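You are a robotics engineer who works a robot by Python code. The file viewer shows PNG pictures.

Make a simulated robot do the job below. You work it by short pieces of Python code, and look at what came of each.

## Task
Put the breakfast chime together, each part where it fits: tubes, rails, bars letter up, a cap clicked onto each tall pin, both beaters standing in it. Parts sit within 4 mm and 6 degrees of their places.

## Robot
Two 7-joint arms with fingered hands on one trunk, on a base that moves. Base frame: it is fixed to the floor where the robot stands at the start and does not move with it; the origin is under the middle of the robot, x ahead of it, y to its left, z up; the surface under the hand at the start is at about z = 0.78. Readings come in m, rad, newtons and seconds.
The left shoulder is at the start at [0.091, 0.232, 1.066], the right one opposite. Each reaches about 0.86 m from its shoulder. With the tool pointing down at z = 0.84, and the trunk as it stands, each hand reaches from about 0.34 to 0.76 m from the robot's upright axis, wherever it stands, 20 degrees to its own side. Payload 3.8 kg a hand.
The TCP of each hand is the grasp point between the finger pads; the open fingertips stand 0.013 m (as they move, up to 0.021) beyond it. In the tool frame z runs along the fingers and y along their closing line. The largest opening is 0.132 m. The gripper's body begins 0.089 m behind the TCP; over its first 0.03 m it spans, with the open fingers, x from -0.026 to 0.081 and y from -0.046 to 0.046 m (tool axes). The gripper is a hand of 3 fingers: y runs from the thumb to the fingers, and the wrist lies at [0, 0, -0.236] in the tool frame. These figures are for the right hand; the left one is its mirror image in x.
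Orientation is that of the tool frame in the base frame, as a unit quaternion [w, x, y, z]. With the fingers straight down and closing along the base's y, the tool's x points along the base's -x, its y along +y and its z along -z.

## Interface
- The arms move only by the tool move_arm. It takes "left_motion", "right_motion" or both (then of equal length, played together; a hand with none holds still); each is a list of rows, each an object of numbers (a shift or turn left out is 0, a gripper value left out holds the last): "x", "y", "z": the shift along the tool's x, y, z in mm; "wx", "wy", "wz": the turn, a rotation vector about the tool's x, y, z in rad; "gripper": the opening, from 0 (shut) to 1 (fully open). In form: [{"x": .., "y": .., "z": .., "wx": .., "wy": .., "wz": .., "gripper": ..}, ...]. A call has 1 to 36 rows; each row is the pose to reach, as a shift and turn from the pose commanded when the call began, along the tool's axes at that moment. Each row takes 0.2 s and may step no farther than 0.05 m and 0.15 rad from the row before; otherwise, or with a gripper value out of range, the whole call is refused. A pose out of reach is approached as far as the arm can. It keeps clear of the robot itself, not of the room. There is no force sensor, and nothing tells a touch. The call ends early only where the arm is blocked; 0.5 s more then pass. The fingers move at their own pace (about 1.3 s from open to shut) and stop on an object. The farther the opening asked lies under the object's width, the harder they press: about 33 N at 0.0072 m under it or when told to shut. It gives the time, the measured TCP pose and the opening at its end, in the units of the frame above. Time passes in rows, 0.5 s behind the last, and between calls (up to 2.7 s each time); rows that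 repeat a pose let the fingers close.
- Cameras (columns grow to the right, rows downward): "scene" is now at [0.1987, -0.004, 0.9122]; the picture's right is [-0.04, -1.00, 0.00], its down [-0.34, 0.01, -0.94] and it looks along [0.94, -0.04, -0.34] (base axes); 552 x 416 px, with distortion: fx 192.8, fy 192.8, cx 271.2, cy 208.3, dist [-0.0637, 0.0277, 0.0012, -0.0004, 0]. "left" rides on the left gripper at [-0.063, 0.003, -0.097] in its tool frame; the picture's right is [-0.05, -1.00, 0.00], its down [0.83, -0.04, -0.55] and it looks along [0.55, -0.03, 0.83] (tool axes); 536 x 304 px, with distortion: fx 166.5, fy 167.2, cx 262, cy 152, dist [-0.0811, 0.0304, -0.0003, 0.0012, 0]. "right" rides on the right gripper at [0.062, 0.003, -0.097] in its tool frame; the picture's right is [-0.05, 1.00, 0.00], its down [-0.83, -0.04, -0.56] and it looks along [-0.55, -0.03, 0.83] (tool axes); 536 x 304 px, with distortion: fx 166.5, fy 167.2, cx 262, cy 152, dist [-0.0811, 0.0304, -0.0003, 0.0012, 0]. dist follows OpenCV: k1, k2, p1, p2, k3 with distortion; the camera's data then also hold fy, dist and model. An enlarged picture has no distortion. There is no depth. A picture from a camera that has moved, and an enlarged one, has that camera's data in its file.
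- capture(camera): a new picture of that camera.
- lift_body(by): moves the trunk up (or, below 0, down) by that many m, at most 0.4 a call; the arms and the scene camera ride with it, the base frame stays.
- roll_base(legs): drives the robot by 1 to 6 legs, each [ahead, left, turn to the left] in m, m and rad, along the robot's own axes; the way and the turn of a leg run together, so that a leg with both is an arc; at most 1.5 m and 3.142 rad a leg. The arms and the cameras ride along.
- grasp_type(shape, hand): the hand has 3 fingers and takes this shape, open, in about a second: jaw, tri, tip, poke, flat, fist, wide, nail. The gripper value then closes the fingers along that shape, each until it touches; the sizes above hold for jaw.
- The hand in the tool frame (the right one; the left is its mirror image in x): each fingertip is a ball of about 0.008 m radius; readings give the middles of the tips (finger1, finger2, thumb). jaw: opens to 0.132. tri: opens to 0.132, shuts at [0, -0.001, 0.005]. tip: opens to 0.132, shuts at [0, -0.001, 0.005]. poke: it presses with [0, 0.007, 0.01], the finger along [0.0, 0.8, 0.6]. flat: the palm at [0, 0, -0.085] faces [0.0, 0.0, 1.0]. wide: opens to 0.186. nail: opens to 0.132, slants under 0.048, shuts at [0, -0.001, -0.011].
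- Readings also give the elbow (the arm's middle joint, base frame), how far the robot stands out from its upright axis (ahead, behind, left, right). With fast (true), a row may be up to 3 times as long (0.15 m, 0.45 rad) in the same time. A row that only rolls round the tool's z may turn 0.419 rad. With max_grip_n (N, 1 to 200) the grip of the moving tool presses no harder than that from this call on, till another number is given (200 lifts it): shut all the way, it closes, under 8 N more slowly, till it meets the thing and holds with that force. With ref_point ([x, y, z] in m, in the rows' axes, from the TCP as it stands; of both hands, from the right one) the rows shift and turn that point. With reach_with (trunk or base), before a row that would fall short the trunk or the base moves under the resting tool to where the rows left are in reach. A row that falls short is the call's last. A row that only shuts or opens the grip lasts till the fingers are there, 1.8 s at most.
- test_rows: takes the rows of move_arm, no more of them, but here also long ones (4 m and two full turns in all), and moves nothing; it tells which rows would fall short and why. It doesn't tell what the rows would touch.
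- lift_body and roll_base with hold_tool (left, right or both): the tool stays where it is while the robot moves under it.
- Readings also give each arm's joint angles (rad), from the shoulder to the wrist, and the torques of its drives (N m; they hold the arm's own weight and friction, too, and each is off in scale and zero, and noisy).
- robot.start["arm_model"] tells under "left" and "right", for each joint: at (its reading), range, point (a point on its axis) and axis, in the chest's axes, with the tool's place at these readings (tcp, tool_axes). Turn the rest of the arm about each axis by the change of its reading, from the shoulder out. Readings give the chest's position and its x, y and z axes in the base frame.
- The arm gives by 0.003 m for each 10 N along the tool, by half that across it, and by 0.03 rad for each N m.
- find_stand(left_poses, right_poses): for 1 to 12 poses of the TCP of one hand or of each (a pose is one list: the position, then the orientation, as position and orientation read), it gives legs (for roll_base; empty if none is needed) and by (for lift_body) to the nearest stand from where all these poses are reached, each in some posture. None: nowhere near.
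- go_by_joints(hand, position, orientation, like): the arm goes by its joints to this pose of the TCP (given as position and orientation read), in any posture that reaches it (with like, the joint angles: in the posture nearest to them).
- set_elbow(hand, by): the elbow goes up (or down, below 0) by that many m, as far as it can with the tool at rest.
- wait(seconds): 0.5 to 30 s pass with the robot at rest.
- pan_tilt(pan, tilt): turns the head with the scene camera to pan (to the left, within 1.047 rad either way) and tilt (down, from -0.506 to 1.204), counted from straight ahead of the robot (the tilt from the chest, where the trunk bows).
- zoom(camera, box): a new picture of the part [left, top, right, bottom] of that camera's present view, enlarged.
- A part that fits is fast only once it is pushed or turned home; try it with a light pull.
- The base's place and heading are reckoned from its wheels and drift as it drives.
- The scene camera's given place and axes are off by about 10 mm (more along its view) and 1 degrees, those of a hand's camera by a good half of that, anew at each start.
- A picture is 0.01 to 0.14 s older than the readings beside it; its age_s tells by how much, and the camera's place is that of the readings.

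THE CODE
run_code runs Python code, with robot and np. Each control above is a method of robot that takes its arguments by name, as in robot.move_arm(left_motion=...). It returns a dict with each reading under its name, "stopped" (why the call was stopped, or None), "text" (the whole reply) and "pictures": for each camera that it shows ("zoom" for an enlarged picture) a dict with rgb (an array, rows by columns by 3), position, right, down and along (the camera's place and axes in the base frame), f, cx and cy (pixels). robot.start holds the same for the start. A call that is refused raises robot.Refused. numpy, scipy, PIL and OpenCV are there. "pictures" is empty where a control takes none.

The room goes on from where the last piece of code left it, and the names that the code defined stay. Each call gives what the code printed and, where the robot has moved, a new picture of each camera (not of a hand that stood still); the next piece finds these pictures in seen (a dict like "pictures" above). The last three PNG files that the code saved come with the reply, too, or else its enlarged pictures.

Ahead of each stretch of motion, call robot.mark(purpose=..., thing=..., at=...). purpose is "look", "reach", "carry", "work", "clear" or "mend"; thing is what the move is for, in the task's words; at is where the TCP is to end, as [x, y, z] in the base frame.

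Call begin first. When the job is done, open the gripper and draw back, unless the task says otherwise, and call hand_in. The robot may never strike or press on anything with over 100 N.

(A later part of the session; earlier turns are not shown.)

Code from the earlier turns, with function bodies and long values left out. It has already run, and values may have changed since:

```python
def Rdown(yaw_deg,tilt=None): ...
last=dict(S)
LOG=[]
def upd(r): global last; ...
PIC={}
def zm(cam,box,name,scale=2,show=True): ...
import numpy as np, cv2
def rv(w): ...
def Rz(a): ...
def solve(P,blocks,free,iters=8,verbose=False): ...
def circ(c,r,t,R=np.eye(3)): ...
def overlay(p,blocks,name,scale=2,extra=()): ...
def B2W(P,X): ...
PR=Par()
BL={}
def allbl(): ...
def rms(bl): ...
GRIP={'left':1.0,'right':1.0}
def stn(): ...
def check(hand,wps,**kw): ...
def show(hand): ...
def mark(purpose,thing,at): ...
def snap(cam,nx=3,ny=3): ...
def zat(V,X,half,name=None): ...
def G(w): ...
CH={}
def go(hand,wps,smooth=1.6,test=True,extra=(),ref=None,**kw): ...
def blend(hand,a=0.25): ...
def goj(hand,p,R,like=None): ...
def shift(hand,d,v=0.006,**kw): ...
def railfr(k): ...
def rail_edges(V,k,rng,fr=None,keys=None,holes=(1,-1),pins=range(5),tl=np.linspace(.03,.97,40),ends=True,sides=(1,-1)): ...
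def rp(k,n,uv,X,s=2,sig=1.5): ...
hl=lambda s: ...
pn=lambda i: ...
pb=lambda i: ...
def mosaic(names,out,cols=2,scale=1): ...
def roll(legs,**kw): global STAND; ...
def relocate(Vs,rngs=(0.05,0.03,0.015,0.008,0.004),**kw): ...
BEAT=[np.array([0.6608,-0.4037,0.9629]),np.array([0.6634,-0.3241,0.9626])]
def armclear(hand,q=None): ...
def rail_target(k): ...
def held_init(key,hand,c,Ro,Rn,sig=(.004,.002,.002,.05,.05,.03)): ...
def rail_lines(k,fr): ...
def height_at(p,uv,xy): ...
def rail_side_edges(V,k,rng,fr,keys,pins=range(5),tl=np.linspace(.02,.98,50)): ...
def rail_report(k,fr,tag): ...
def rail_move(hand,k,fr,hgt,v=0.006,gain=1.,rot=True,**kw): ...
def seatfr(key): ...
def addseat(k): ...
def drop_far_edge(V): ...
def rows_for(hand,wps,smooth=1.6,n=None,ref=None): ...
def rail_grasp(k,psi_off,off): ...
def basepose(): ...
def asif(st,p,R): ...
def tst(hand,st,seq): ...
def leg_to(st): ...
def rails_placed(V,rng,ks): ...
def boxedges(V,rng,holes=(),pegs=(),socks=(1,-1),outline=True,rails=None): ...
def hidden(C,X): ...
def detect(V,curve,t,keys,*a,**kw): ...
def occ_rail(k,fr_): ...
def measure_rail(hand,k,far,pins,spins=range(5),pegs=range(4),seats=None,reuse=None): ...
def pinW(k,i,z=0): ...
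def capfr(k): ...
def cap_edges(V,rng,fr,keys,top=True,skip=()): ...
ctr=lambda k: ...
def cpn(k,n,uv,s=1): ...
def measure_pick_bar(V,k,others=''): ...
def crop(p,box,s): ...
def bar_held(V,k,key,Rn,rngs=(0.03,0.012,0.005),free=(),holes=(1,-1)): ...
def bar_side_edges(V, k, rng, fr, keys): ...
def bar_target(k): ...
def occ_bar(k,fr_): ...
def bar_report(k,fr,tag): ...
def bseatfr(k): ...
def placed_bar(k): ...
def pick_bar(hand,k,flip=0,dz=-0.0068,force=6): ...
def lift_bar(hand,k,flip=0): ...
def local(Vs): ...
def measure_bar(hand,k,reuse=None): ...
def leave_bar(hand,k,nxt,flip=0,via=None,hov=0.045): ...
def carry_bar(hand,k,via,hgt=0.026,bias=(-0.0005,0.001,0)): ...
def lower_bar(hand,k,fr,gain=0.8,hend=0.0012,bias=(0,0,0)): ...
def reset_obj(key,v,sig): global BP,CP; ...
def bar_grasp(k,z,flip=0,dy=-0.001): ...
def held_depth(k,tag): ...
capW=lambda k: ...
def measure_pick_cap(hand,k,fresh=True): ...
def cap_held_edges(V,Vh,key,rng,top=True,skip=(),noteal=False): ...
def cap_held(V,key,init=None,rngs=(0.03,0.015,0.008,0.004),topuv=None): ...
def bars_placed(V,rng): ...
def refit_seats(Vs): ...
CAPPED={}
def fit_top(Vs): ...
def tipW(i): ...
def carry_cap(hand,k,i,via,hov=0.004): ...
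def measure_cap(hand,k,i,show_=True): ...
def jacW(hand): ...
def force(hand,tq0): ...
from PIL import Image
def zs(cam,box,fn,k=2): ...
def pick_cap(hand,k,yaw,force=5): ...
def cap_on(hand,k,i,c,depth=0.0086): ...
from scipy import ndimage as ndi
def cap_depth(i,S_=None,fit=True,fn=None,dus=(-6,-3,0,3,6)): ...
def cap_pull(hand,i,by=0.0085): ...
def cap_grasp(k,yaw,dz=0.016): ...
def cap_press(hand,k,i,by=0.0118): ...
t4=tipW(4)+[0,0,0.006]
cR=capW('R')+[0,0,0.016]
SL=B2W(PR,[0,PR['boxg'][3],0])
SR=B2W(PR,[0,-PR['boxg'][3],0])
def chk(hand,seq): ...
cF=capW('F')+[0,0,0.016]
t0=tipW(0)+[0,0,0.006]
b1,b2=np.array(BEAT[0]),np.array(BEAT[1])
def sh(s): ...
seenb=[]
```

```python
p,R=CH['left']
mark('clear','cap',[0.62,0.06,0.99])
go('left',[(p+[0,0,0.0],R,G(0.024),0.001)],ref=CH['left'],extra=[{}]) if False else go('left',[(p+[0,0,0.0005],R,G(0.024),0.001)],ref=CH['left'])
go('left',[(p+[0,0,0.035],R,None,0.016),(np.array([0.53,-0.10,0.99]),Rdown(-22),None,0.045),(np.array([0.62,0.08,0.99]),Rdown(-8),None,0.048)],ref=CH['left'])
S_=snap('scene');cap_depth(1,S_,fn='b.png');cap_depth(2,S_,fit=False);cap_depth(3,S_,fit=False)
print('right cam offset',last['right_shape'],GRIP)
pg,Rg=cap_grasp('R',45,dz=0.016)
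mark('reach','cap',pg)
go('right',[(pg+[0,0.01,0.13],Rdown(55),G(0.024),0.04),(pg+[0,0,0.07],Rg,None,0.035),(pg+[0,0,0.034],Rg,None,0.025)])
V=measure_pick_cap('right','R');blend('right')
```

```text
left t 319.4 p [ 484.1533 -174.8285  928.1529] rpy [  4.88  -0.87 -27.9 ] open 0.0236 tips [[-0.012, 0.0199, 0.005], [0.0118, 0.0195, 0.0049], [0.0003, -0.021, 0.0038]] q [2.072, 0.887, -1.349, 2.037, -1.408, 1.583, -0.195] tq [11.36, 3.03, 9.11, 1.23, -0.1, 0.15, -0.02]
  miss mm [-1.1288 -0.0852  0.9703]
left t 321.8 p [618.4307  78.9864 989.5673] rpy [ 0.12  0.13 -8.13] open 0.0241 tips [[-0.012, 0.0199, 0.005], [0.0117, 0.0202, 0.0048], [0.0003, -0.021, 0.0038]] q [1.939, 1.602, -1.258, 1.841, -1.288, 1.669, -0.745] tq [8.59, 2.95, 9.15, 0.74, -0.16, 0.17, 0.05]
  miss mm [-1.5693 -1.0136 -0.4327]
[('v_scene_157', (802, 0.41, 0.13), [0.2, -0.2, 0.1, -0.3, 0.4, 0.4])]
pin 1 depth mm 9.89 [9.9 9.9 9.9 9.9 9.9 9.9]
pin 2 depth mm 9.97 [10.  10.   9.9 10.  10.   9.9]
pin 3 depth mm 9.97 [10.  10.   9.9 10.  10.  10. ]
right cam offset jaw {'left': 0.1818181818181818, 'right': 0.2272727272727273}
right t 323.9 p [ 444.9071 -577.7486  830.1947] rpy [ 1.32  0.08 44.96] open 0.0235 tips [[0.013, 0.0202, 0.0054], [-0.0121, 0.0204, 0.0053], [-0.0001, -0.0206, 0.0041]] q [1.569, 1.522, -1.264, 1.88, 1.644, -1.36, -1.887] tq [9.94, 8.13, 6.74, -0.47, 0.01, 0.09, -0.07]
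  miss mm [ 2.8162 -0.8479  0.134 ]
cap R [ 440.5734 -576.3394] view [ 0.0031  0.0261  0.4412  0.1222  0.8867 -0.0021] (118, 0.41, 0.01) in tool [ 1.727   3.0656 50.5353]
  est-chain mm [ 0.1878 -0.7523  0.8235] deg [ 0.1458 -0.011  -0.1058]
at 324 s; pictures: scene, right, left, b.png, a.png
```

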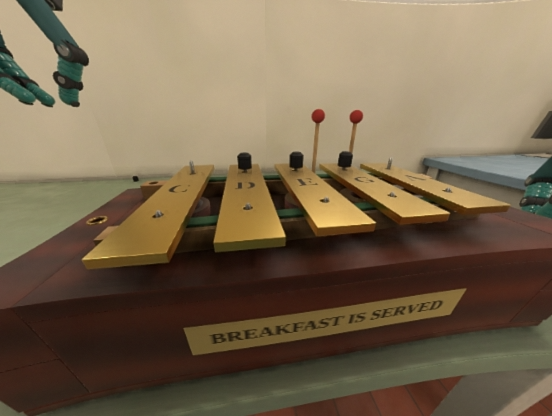

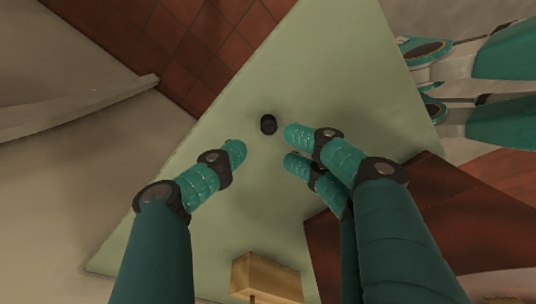

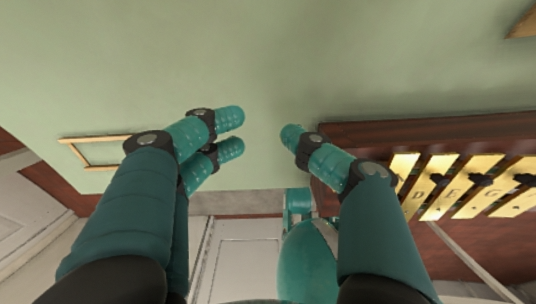

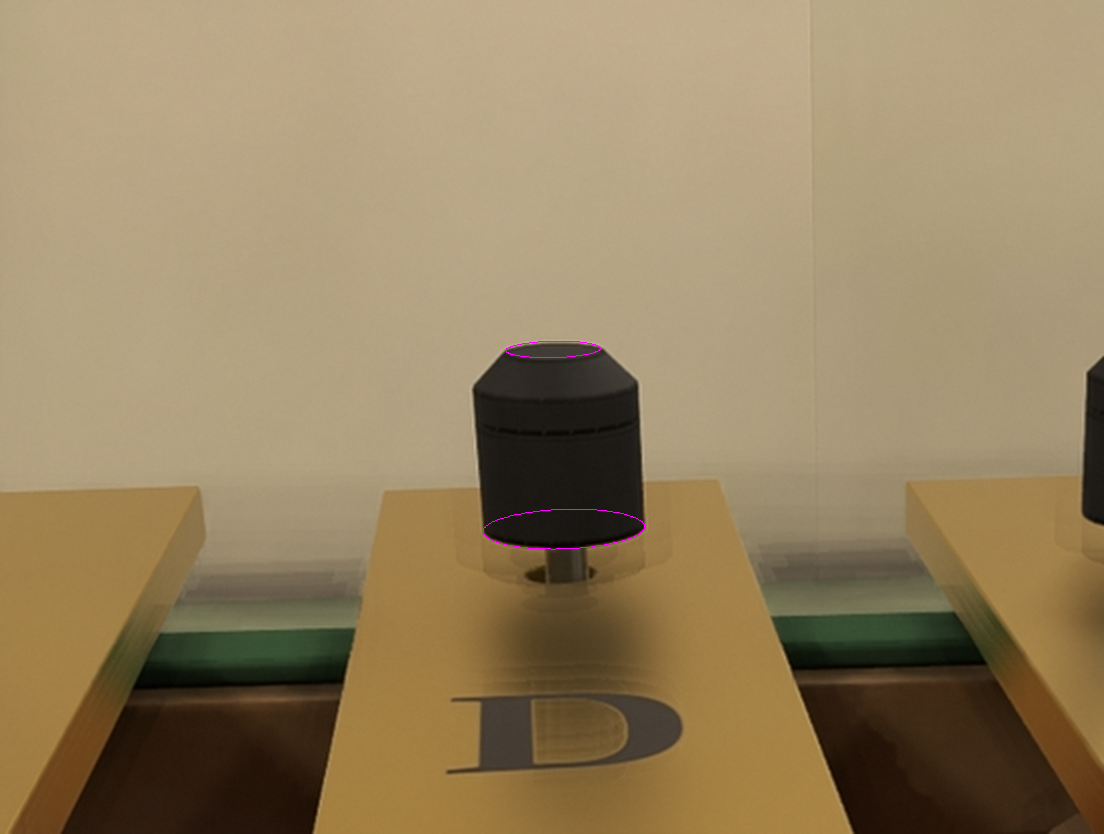

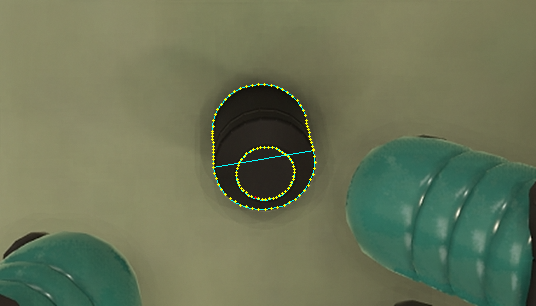

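```python
def cap_grasp(k,yaw,dz=0.0157):
    R=Rdown(yaw)@rv([-0.025,0,0]);return capW(k)+[0,0,dz]-R@[0,0.0020,0],R
V=pick_cap('right','R',45)
```

```text
right t 325.1 p [ 441.3729 -577.1135  794.8526] rpy [ 1.33  0.12 44.89] open 0.0234 tips [[0.013, 0.0202, 0.0054], [-0.0121, 0.0204, 0.0053], [-0.0004, -0.021, 0.004]] q [1.504, 1.494, -1.285, 1.873, 1.588, -1.292, -1.874] tq [9.99, 7.48, 6.39, 0.29, 0.04, 0.03, 0.0]
  miss mm [-0.6142  0.6397 -0.9081]
cap R [ 440.5735 -576.3387] view [ 0.3242 -1.3003 -0.2508 -0.0975  0.7333  0.0165] (118, 0.55, 0.16) in tool [-0.5913  1.8849 14.4693]
err [-0.2422 -0.5537 -1.2271]
right t 326.4 p [ 441.5477 -576.8274  794.7621] rpy [ 1.31  0.13 44.92] open 0.0061 tips [[0.0123, 0.0098, 0.0057], [-0.0127, 0.0113, 0.0048], [0.0001, -0.0108, 0.0032]] q [1.504, 1.494, -1.285, 1.874, 1.587, -1.292, -1.874] tq [10.0, 7.89, 6.51, 0.09, 0.05, 0.0, -0.05]
held_capR_160 [-0.03  1.92 14.69] tilt in tool deg [ 1.4 -0.6] (82, 0.73, 0.3) bottom [ 440.0134 -575.1083  780.0473]
at 326 s; pictures: scene, right, a.png
```

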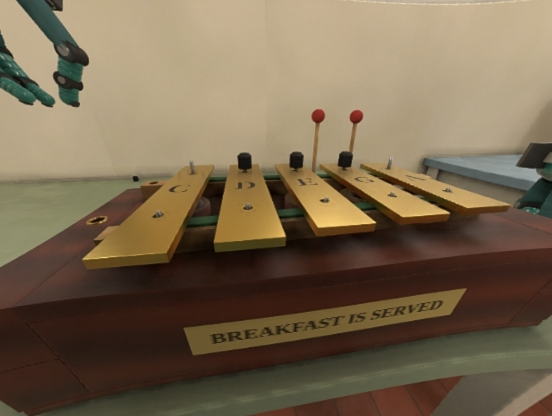

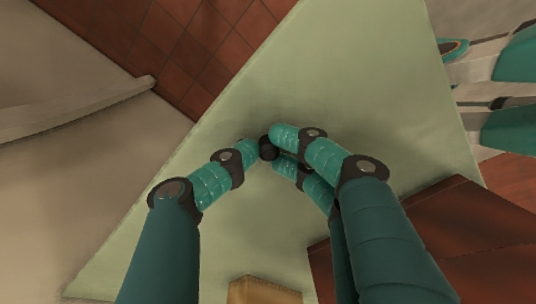

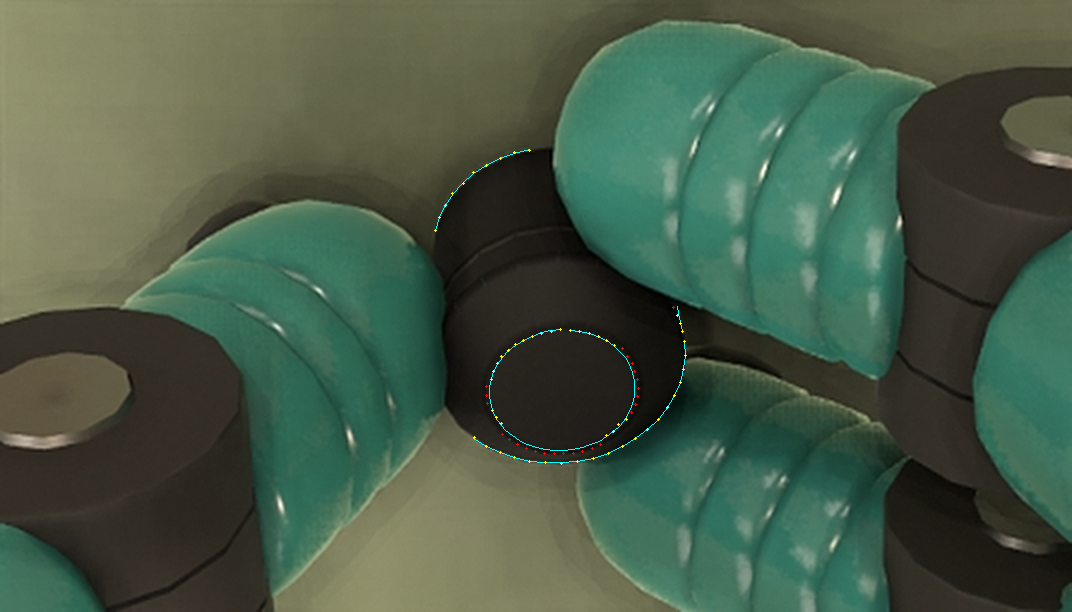

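```python
blend('right',0.5)
carry_cap('right','R',4,[(np.array([0.443,-0.555,0.92]),25),(np.array([0.458,-0.46,0.975]),-10),(np.array([0.471,-0.37,0.977]),-42)],hov=0.004)
V,c=measure_cap('right','R',4)
```

```text
est-chain mm [-0.3132  0.7848 -0.7614] deg [-0.1274 -0.0341 -0.0769]
right t 330.4 p [ 471.9241 -341.0601  937.8171] rpy [  1.53   0.33 -41.91] open 0.0057 tips [[0.0123, 0.0098, 0.0057], [-0.0127, 0.0113, 0.0048], [0.0001, -0.0108, 0.0032]] q [1.979, 1.073, -1.265, 2.011, 1.761, -1.55, 0.286] tq [13.03, 3.91, 6.49, -0.76, 0.05, 0.17, -0.03]
  miss mm [ 0.4167  1.2803 -0.3381]
held_capR_161 [ 0.21  2.46 14.09] tilt in tool deg [3.4 0.6] (76, 1.21, 0.2) bottom [ 473.3328 -339.0995  923.7347]
[('v_right_161', (197, 0.31, 0.07), [1.0, -1.8, 0.3, 0.7, -0.9, -0.8]), ('v_scene_161', (804, 0.39, 0.14), [0.2, -0.3, 0.1, -0.2, 0.3, 0.3])]
cap bottom - pin tip mm [ 1.29 -0.25  4.6 ] lean deg [1.8 0.7]
at 330 s; pictures: scene, right, a.png, b.png
```

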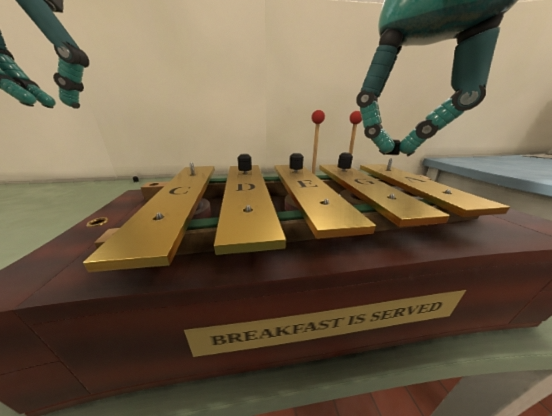

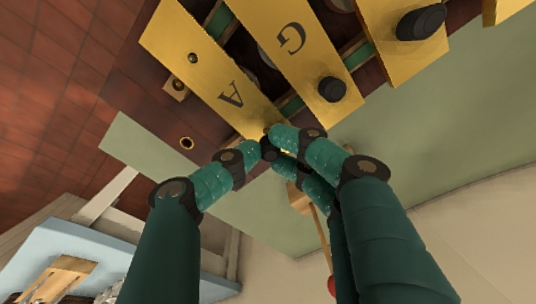

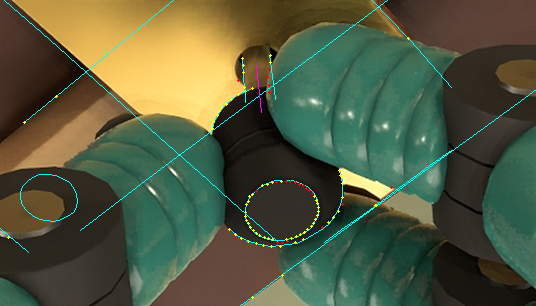

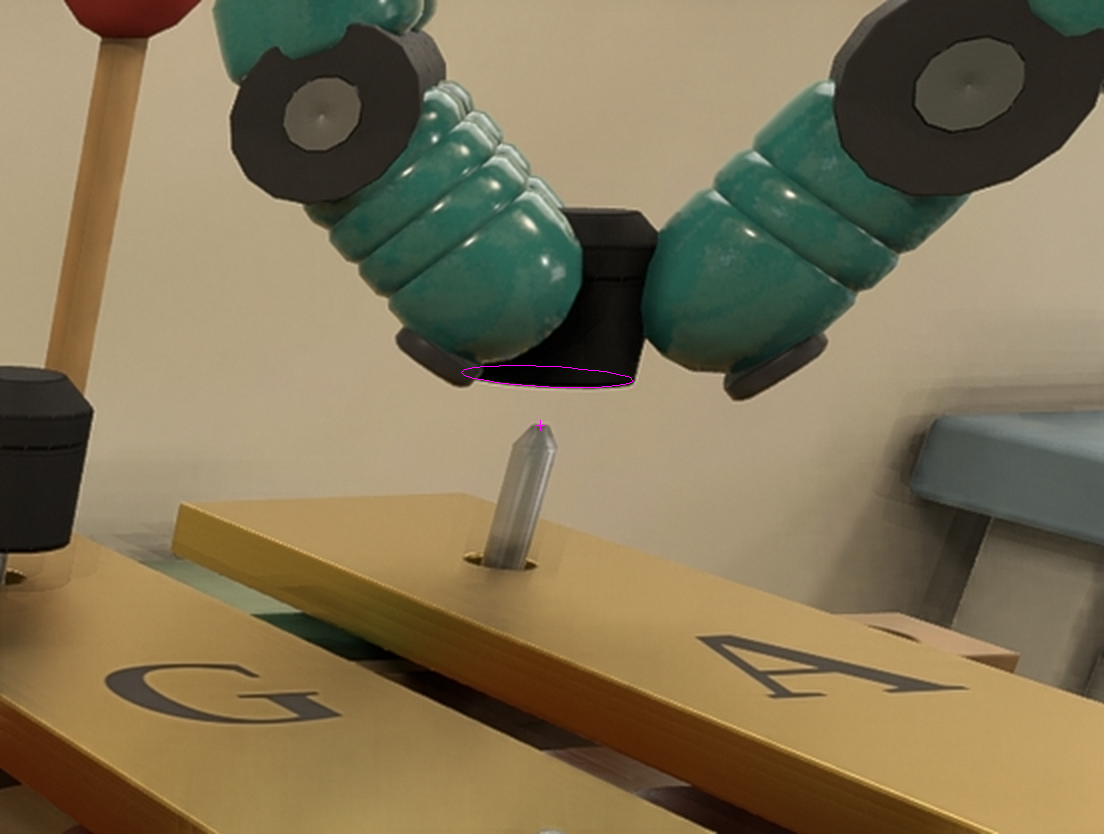

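```python
V,c=cap_on('right','R',4,c)
d=(c-tipW(4))*1000
if d[2]<-6.5 and np.linalg.norm(d[:2])<1.2: dep,tq0=cap_press('right','R',4)
```

```text
right t 331.7 p [ 471.1474 -341.2016  925.9905] rpy [  1.56   0.37 -41.9 ] open 0.0057 tips [[0.0123, 0.0098, 0.0057], [-0.0127, 0.0113, 0.0048], [0.0001, -0.0108, 0.0032]] q [1.957, 1.07, -1.274, 2.021, 1.737, -1.532, 0.291] tq [13.17, 3.57, 6.31, -0.96, -0.08, 0.13, 0.01]
  miss mm [0.7341 0.9276 1.0396]
held_capR_162 [ 0.36  2.49 14.04] tilt in tool deg [3.2 1.3] (79, 0.92, 0.29) bottom [ 472.5945 -339.1307  911.6621]
[('v_right_162', (198, 0.36, 0.08), [0.4, -1.2, 0.7, -0.6, -1.3, -0.1]), ('v_scene_162', (802, 0.42, 0.14), [0.3, -0.3, 0.1, -0.1, 0.5, 0.4])]
cap bottom - pin tip mm [ 0.08  0.15 -6.95] lean deg [2.2 0.1]
right t 333.2 p [ 469.6285 -343.9434  918.5452] rpy [  1.83   0.19 -41.92] open 0.0061 tips [[0.012, 0.0077, 0.0041], [-0.0125, 0.0064, 0.0033], [-0.0003, -0.0087, 0.0031]] q [1.941, 1.073, -1.278, 2.03, 1.717, -1.522, 0.293] tq [8.01, 2.45, 2.87, 0.18, -0.06, 0.51, 0.03]
  miss mm [-0.3834 -1.3685  5.3942]
force on thing N (base) [ -0.5   0.7 -12.5] z only -12.7
[('v_scene_163', (794, 0.41, 0.13), [0.3, -0.2, 0.1, -0.2, 0.2, 0.0])]
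pin 4 depth mm 10.04 [10.4  9.9 10.2 10.  10.  10. ]
at 333 s; pictures: scene, right, a.png, b.png, c.png
```

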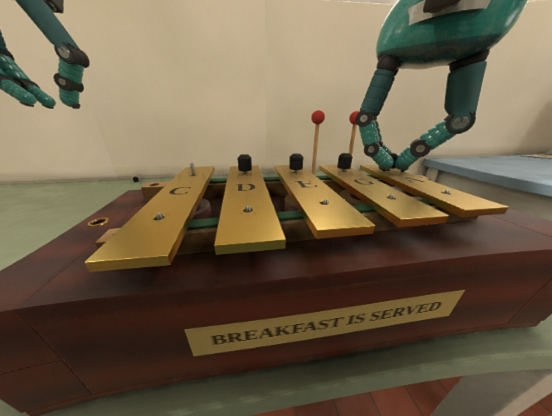

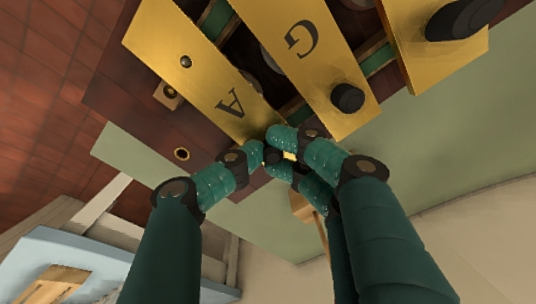

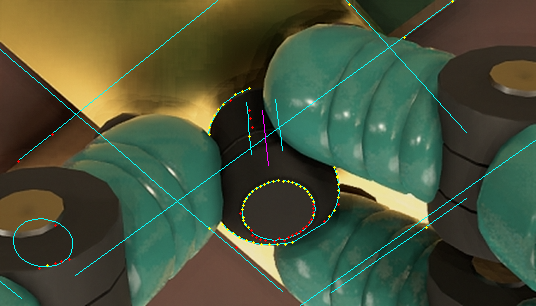

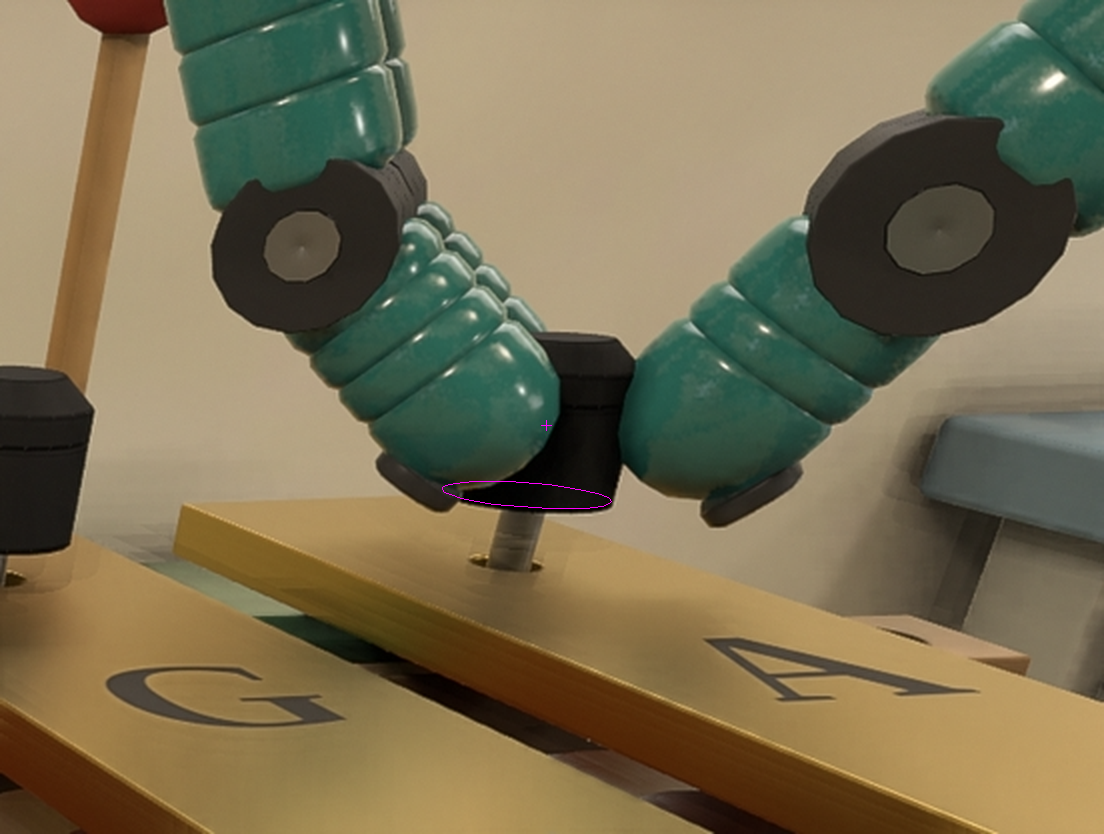

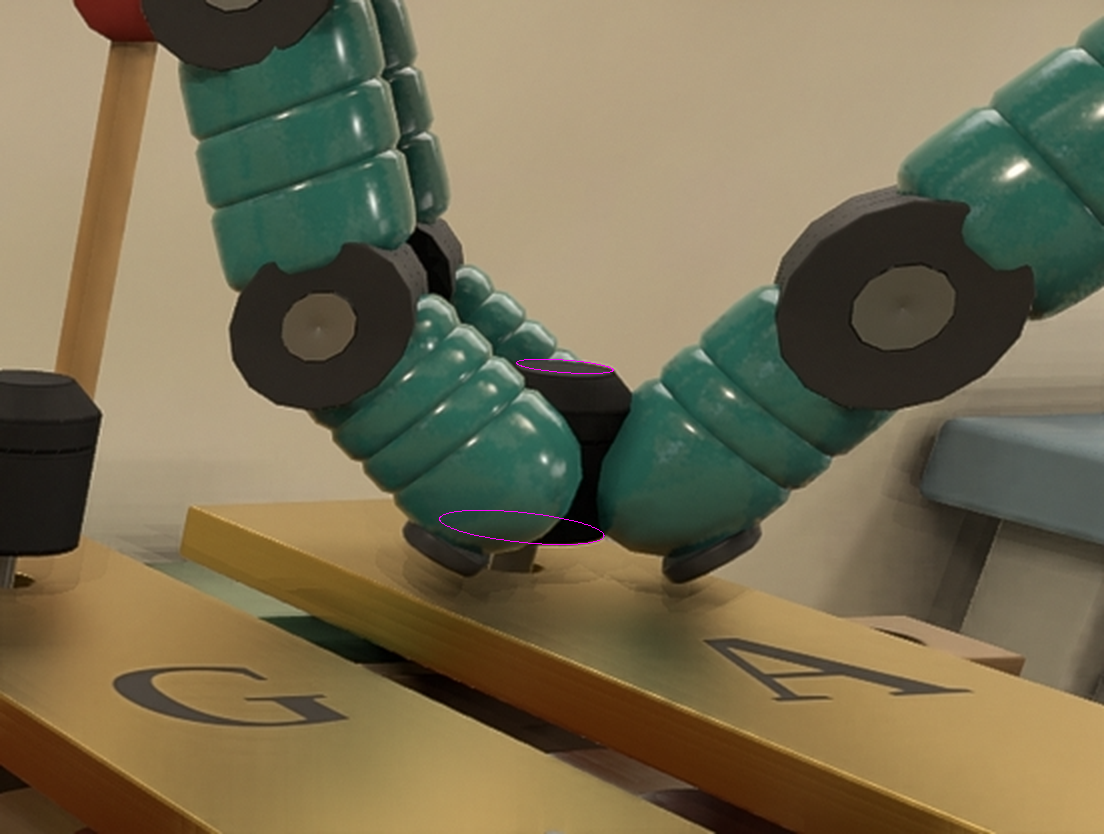

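```python
cap_pull('right',4,0.009);force('right',tq0)
```

```text
right t 334.4 p [ 469.5971 -344.2978  921.7024] rpy [  1.52   0.27 -41.9 ] open 0.0044 tips [[0.0124, 0.0101, 0.0055], [-0.0121, 0.009, 0.0048], [0.0003, -0.0095, 0.0023]] q [1.946, 1.072, -1.274, 2.026, 1.726, -1.531, 0.293] tq [14.46, 3.62, 7.42, -0.52, 0.22, 0.43, 0.04]
  miss mm [-0.4148 -1.7229 -0.4486]
force on thing N (base) [-1.3  0.9  3.8] z only 3.3
at 334 s; pictures: scene, a.png
```

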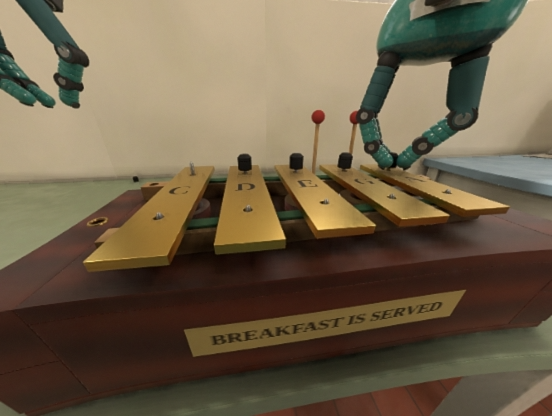

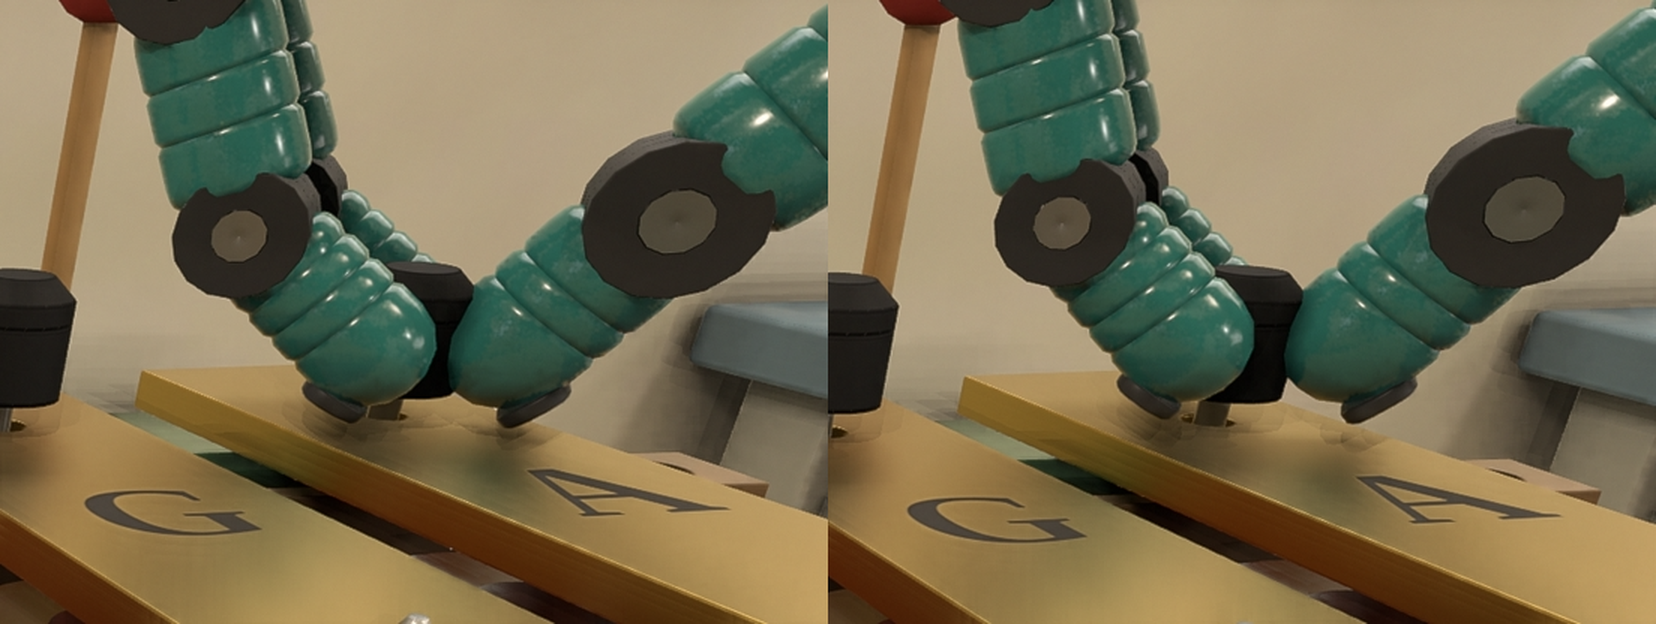

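```python
CAPPED[4]='R'
p,R=CH['right']
mark('clear','cap',[0.51,-0.43,1.05])
go('right',[(p+[0,0,0.0005],R,G(0.024),0.001)],ref=CH['right'])
go('right',[(p+[0,0,0.035],R,None,0.016),(np.array([0.485,-0.375,1.02]),Rdown(-20),G(0.035),0.04),(np.array([0.52,-0.42,1.06]),Rdown(15),G(0.045),0.04)],ref=CH['right'])
S_=snap('scene');cap_depth(4,S_,fn='b.png');[cap_depth(j,S_,fit=False) for j in (1,2,3)]
print(leg_to((0.118,-0.05,-29)))
```

```text
right t 336.0 p [ 471.5832 -344.0855  923.7222] rpy [  1.6    0.31 -41.97] open 0.0231 tips [[0.0122, 0.0201, 0.0041], [-0.012, 0.0193, 0.0049], [0.0003, -0.0207, 0.0044]] q [1.95, 1.072, -1.271, 2.021, 1.73, -1.534, 0.29] tq [12.93, 4.61, 6.44, -0.46, 0.08, 0.05, -0.05]
  miss mm [ 1.5713 -1.5106  1.0712]
right t 338.9 p [ 520.0163 -420.6574 1061.7507] rpy [ 0.2  -0.18 14.87] open 0.0433 tips [[0.0123, 0.0299, 0.0054], [-0.0123, 0.0296, 0.0059], [0.0003, -0.0298, 0.0041]] q [2.147, 1.129, -1.187, 1.632, 1.892, -1.829, -1.044] tq [13.5, 3.92, 6.13, -0.85, -0.05, 0.09, 0.06]
  miss mm [ 0.0163 -0.6574  1.7507]
[('v_scene_166', (787, 0.35, 0.14), [0.3, -0.2, -0.3, -0.2, 0.4, -0.1])]
pin 4 depth mm 9.96 [10.  10.  10.   9.9 10.   9.9]
pin 1 depth mm 9.92 [9.9 9.9 9.9 9.9 9.9 9.9]
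pin 2 depth mm 9.89 [9.9 9.9 9.9 9.9 9.9 9.9]
pin 3 depth mm 9.9 [9.9 9.9 9.9 9.9 9.9 9.9]
[0.011468532603750836, 0.08848854894061045, -0.2458268536317122]
at 339 s; pictures: scene, right, b.png
```

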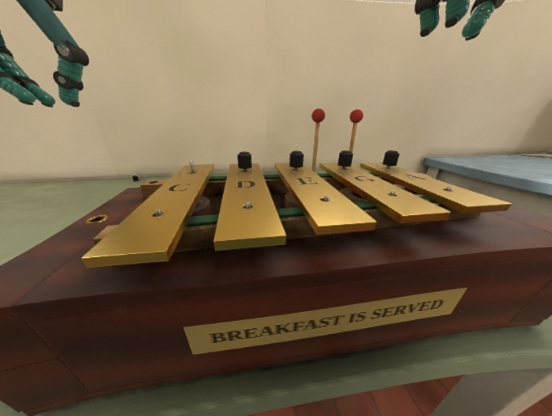

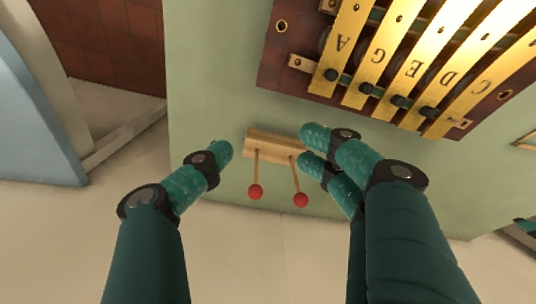

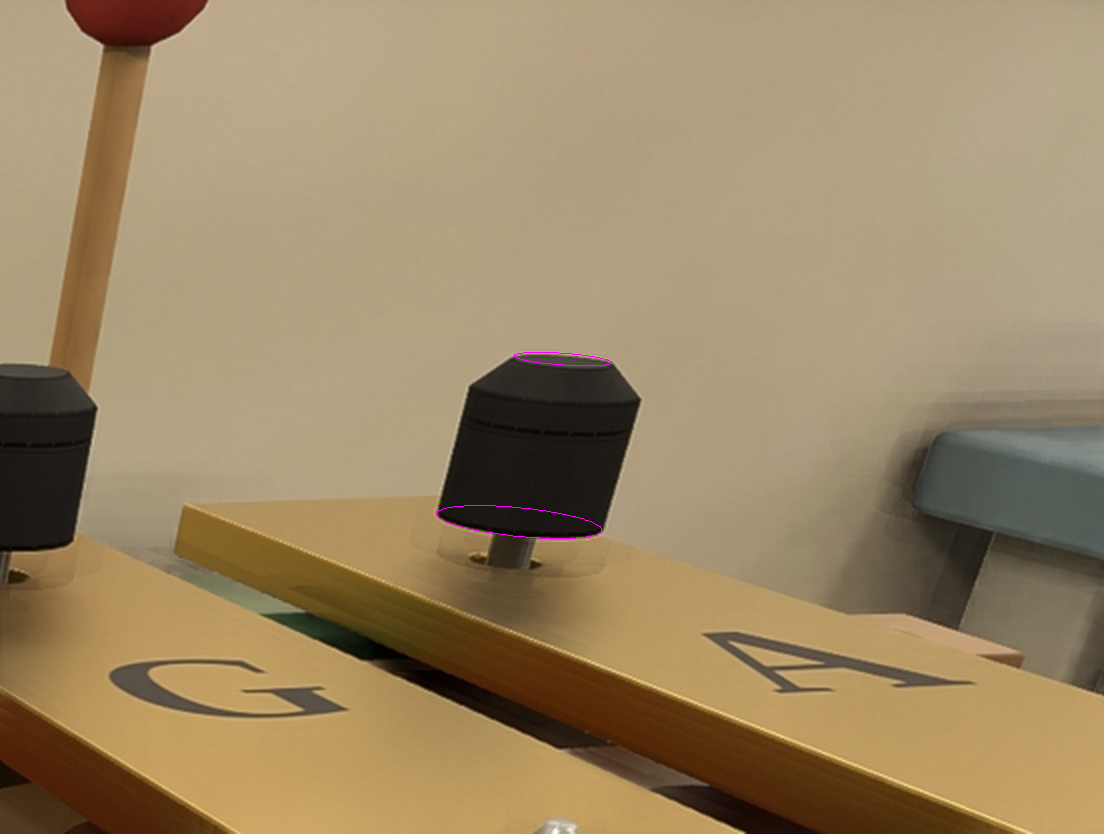

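```python
VB_r=snap('right');VB_s=snap('scene');fit_top([VB_r,VB_s])
for j,b in enumerate(BEAT):
    zat(VB_r,b-[0,0,0.06],45,'br%d'%j);zat(VB_r,b,26,'brh%d'%j);zat(VB_r,b-[0,0,0.125],26,'brs%d'%j);zat(VB_s,b-[0,0,0.03],35,'bs%d'%j)
Image.fromarray(np.vstack([np.hstack([PIC['br0']['rgb'],PIC['br1']['rgb']]),np.hstack([PIC['brs0']['rgb'],PIC['brs1']['rgb']])])).save('a.png')
mark('reach','cap',cF)
r=roll([leg_to((0.118,-0.05,-29))]);print(r['stopped'],basepose())
r=upd(robot.pan_tilt(pan=0.28,tilt=0.45))
```

```text
[('v_right_166', (540, 0.42, 0.06), [0.9, -0.6, -2.0, 0.3, 3.0, -0.1]), ('v_scene_166', (786, 0.53, 0.15), [0.2, -0.3, -0.4, -0.2, -0.1, 0.2])]
[0.1225, -0.0498, -0.51] [0.56, 0.28, 0.583, 0.469]
None [ 0.1188 -0.0486 -0.5138]
at 342 s; pictures: scene, right, left, a.png
```

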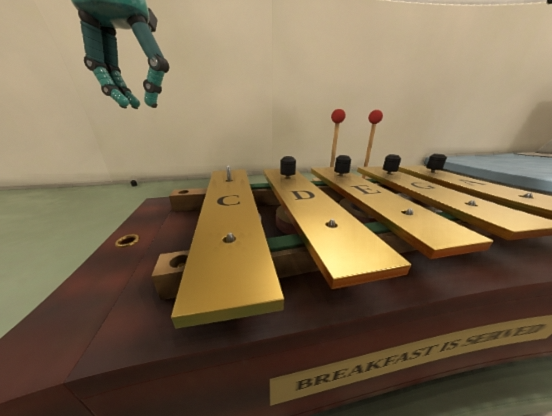

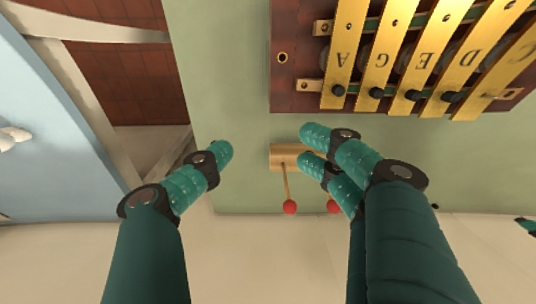

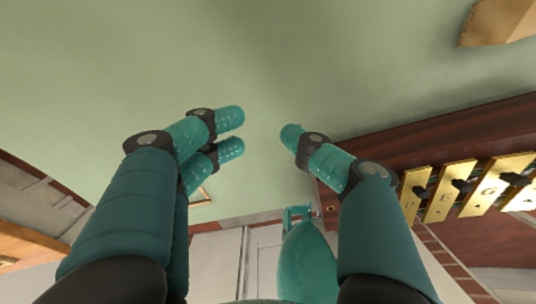

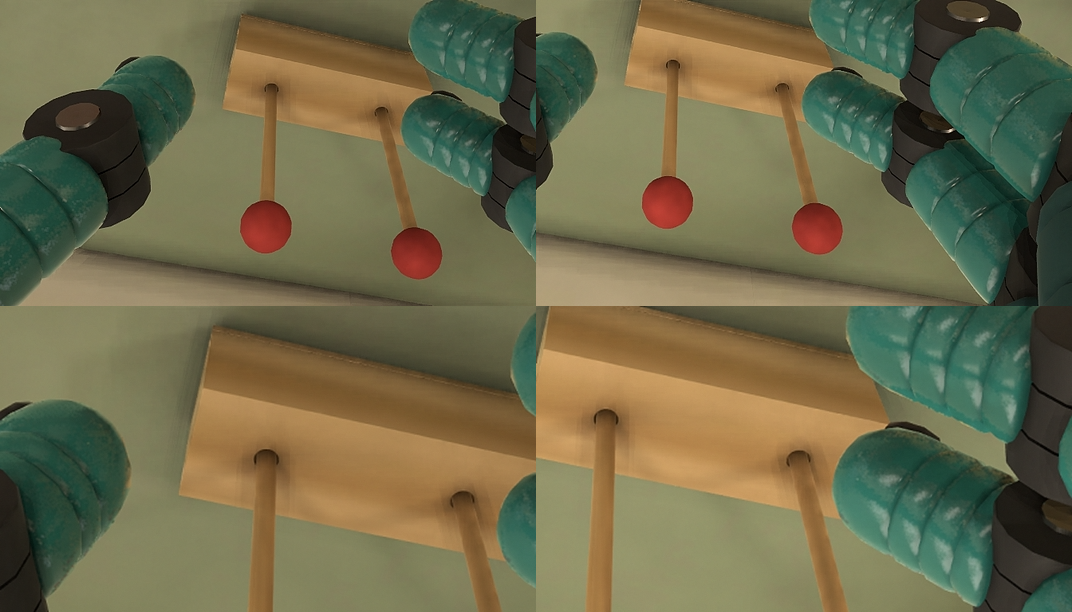

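```python
Vr=snap('right');Vl=snap('left');S_=snap('scene');Vs=[Vr,S_,Vl]
for rng in (0.05,0.03,0.015,0.008,0.004):
    for v in Vs: BL[('box',v['name'])]=boxedges(v,rng)+bars_placed(v,rng)
    bl=[b for v in Vs for b in BL[('box',v['name'])]]
    if rng>0.01:
        for b in bl: b['c']=8
    solve(PR,bl,[stn()]+([v['name'] for v in Vs] if rng<0.01 else []))
    print(rng,PR[stn()]*1000)
for v in Vs: print(v['name'],rms(BL[('box',v['name'])]),PR[v['name']]*1000)
print(basepose());show('left');show('right')
zat(Vr,B2W(PR,[0,-0.08,0]),80,'t1');overlay(PIC['t1'],allbl(),'a.png',2)
zat(S_,tipW(0),90,'t2');overlay(PIC['t2'],allbl(),'b.png',2,extra=[circ(capW('F'),0.0075,np.linspace(0,6.3,30),np.eye(3)),tipW(0)])
```

```text
0.05 [ 0.1026 -1.0409  1.086 ]
0.03 [ 0.0443 -1.3056  1.7262]
0.015 [ 0.0535 -1.3138  1.766 ]
0.008 [-0.4803 -1.4495  2.0259]
0.004 [-0.4115 -1.4137  1.827 ]
v_right_168 (477, 0.58, 0.04) [ 0.0597 -0.9501 -0.0909  1.5404 -1.8257 -2.4899]
v_scene_168 (752, 0.71, 0.16) [ 0.4175  0.1507  0.0395 -0.1654  0.5981 -0.476 ]
v_left_168 (255, 0.79, 0.13) [-0.4822  0.7903 -1.0202 -0.0749  1.9525  0.2831]
[ 0.1178 -0.05   -0.5103]
left t 341.7 p [696.4451  15.8568 988.4096] rpy [  0.15   0.06 -22.56] open 0.0241 tips [[-0.012, 0.0199, 0.005], [0.0117, 0.0202, 0.0048], [0.0003, -0.021, 0.0038]] q [1.965, 1.604, -1.288, 1.843, -1.285, 1.66, -0.745] tq [8.33, 2.96, 9.3, 0.61, -0.06, 0.01, -0.02]
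right t 341.7 p [ 477.8375 -444.6178 1060.0162] rpy [ 0.16 -0.32  0.4 ] open 0.0433 tips [[0.0123, 0.0299, 0.0054], [-0.0123, 0.0296, 0.0059], [0.0003, -0.0298, 0.0041]] q [2.145, 1.129, -1.189, 1.632, 1.89, -1.827, -1.044] tq [13.9, 3.36, 6.27, -1.17, 0.06, 0.04, -0.01]
at 342 s; pictures: a.png, b.png
```

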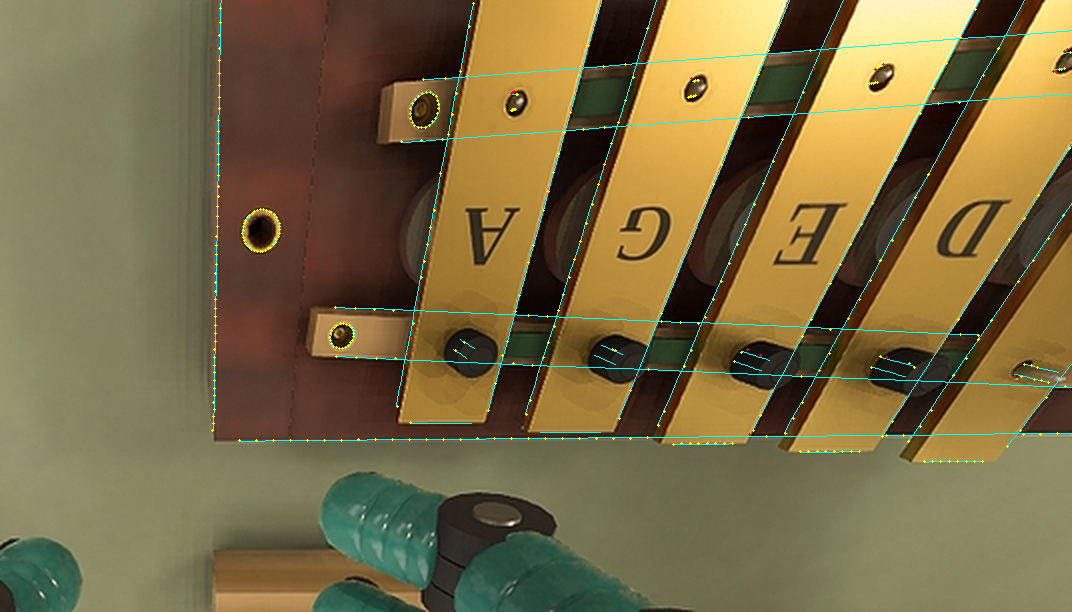

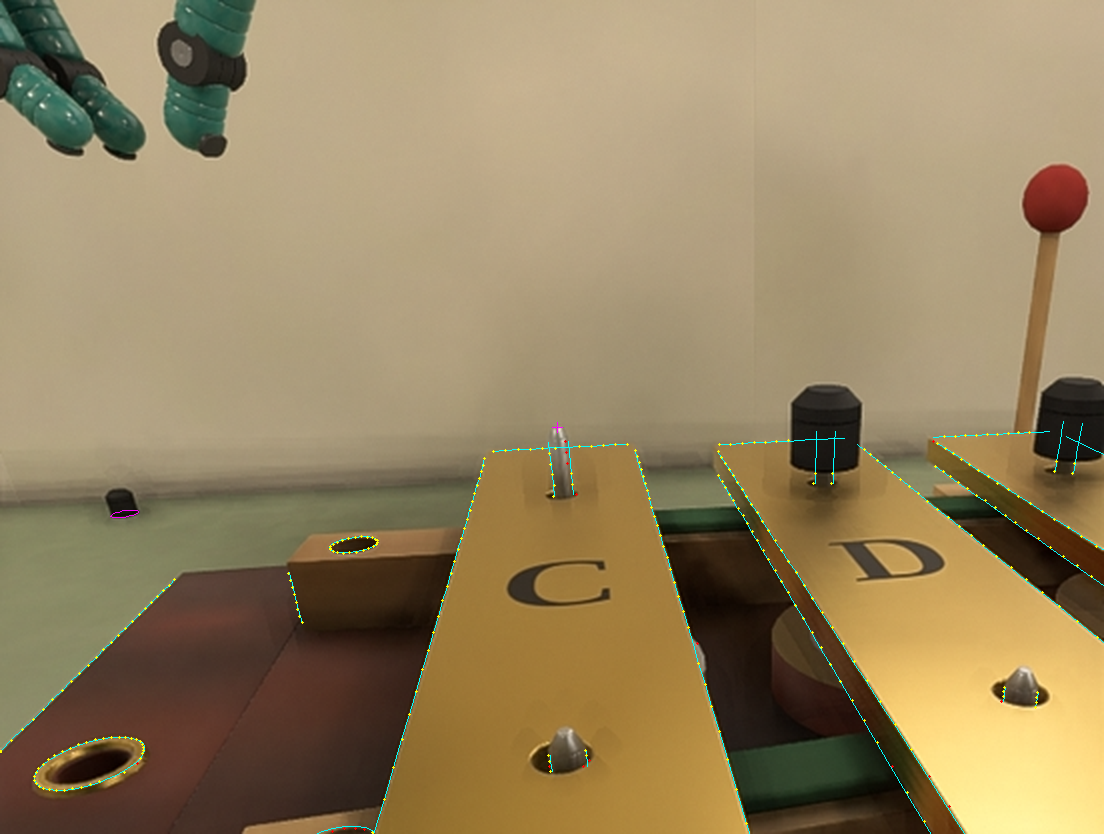

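```python
print([k for k in PIC.keys() if 'scene_13' in k or 'scene_14' in k][:60])
print(type(S_),S_.keys())
zs('right',[130,130,330,243],'a.png');zs('scene',[90,150,200,233],'b.png')
```

```text
[]
<class 'dict'> dict_keys(['name', 'cam', 'p', 'R', 'st', 'keys', 'state', 'full'])
at 342 s; pictures: a.png, b.png
```

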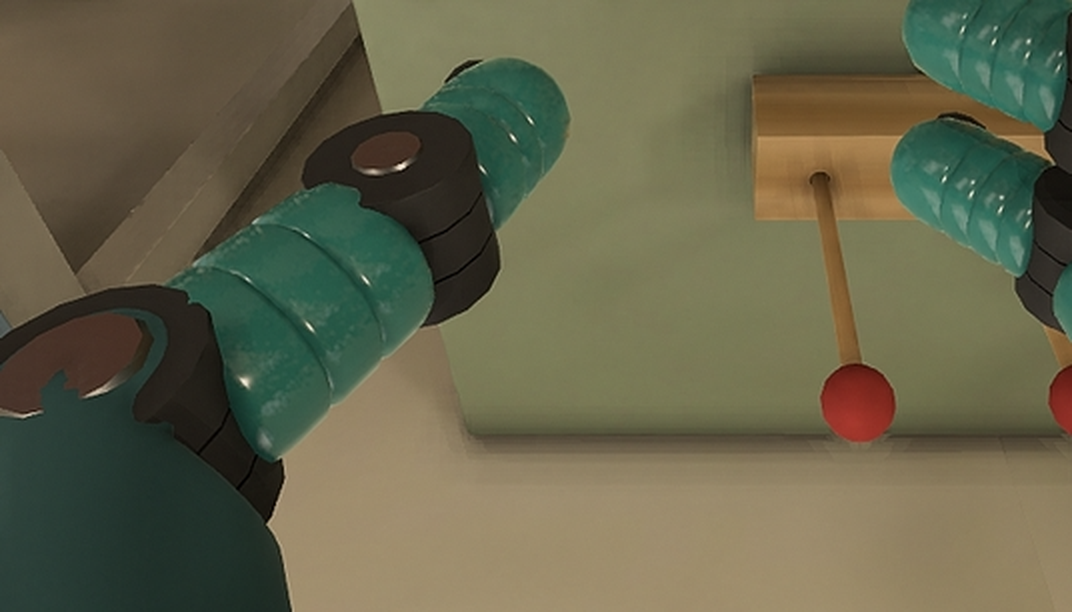

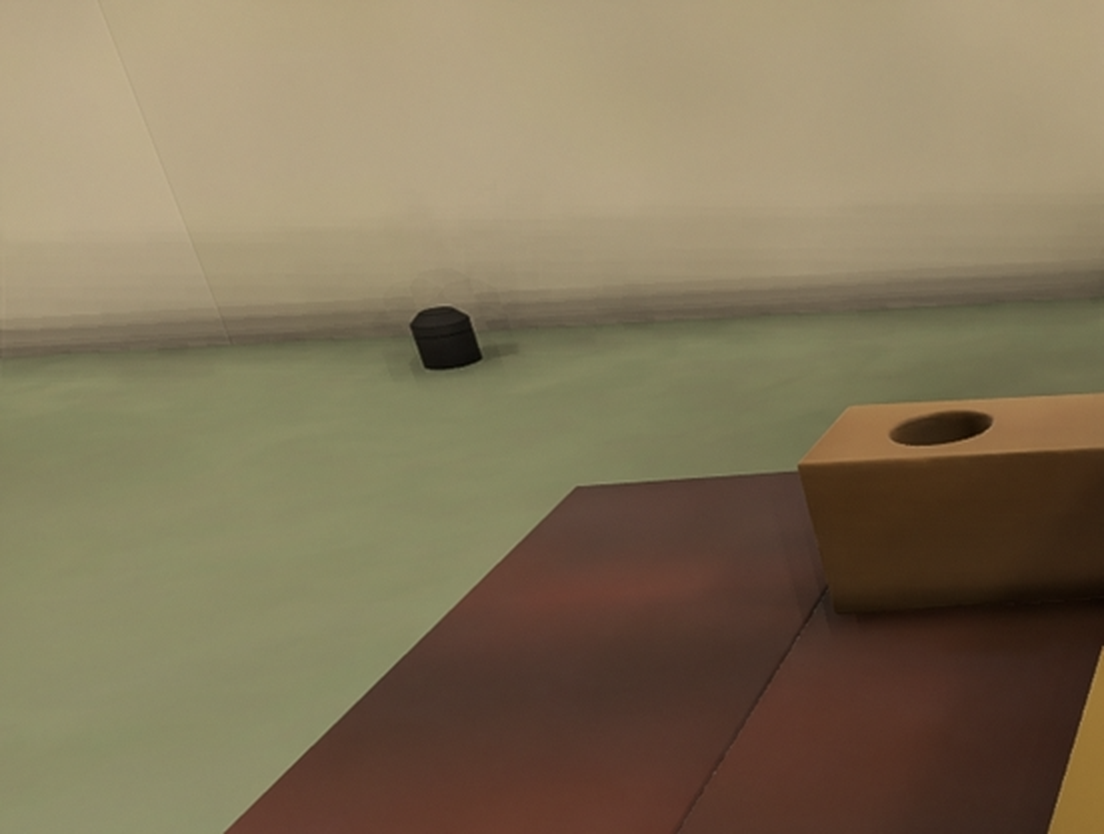

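```python
def zbox(V,box,name):
    zm(V,box,name) if False else None
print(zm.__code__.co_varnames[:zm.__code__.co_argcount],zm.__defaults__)
zat(S_,np.array([0.96,-0.27,0.9]),50,'w1');zat(Vr,np.array([0.96,-0.28,0.9]),45,'w2');zat(S_,capW('F')+[0.03,0.03,0.03],35,'w3');zat(Vl,np.array([0.96,0.1,0.8]),45,'w4')
def enh(n,k=1):
    a=PIC[n]['rgb'].astype(float).mean(2);h_=a-ndi.gaussian_filter(a,4);return np.clip(128+h_*25,0,255).astype(np.uint8)
Image.fromarray(enh('w1')).resize((1104,832)).save('a.png');Image.fromarray(enh('w2')).resize((1072,608)).save('b.png');overlay(PIC['w3'],[],'c.png',2)
```

```text
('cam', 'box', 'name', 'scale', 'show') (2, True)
at 342 s; pictures: a.png, b.png, c.png
```

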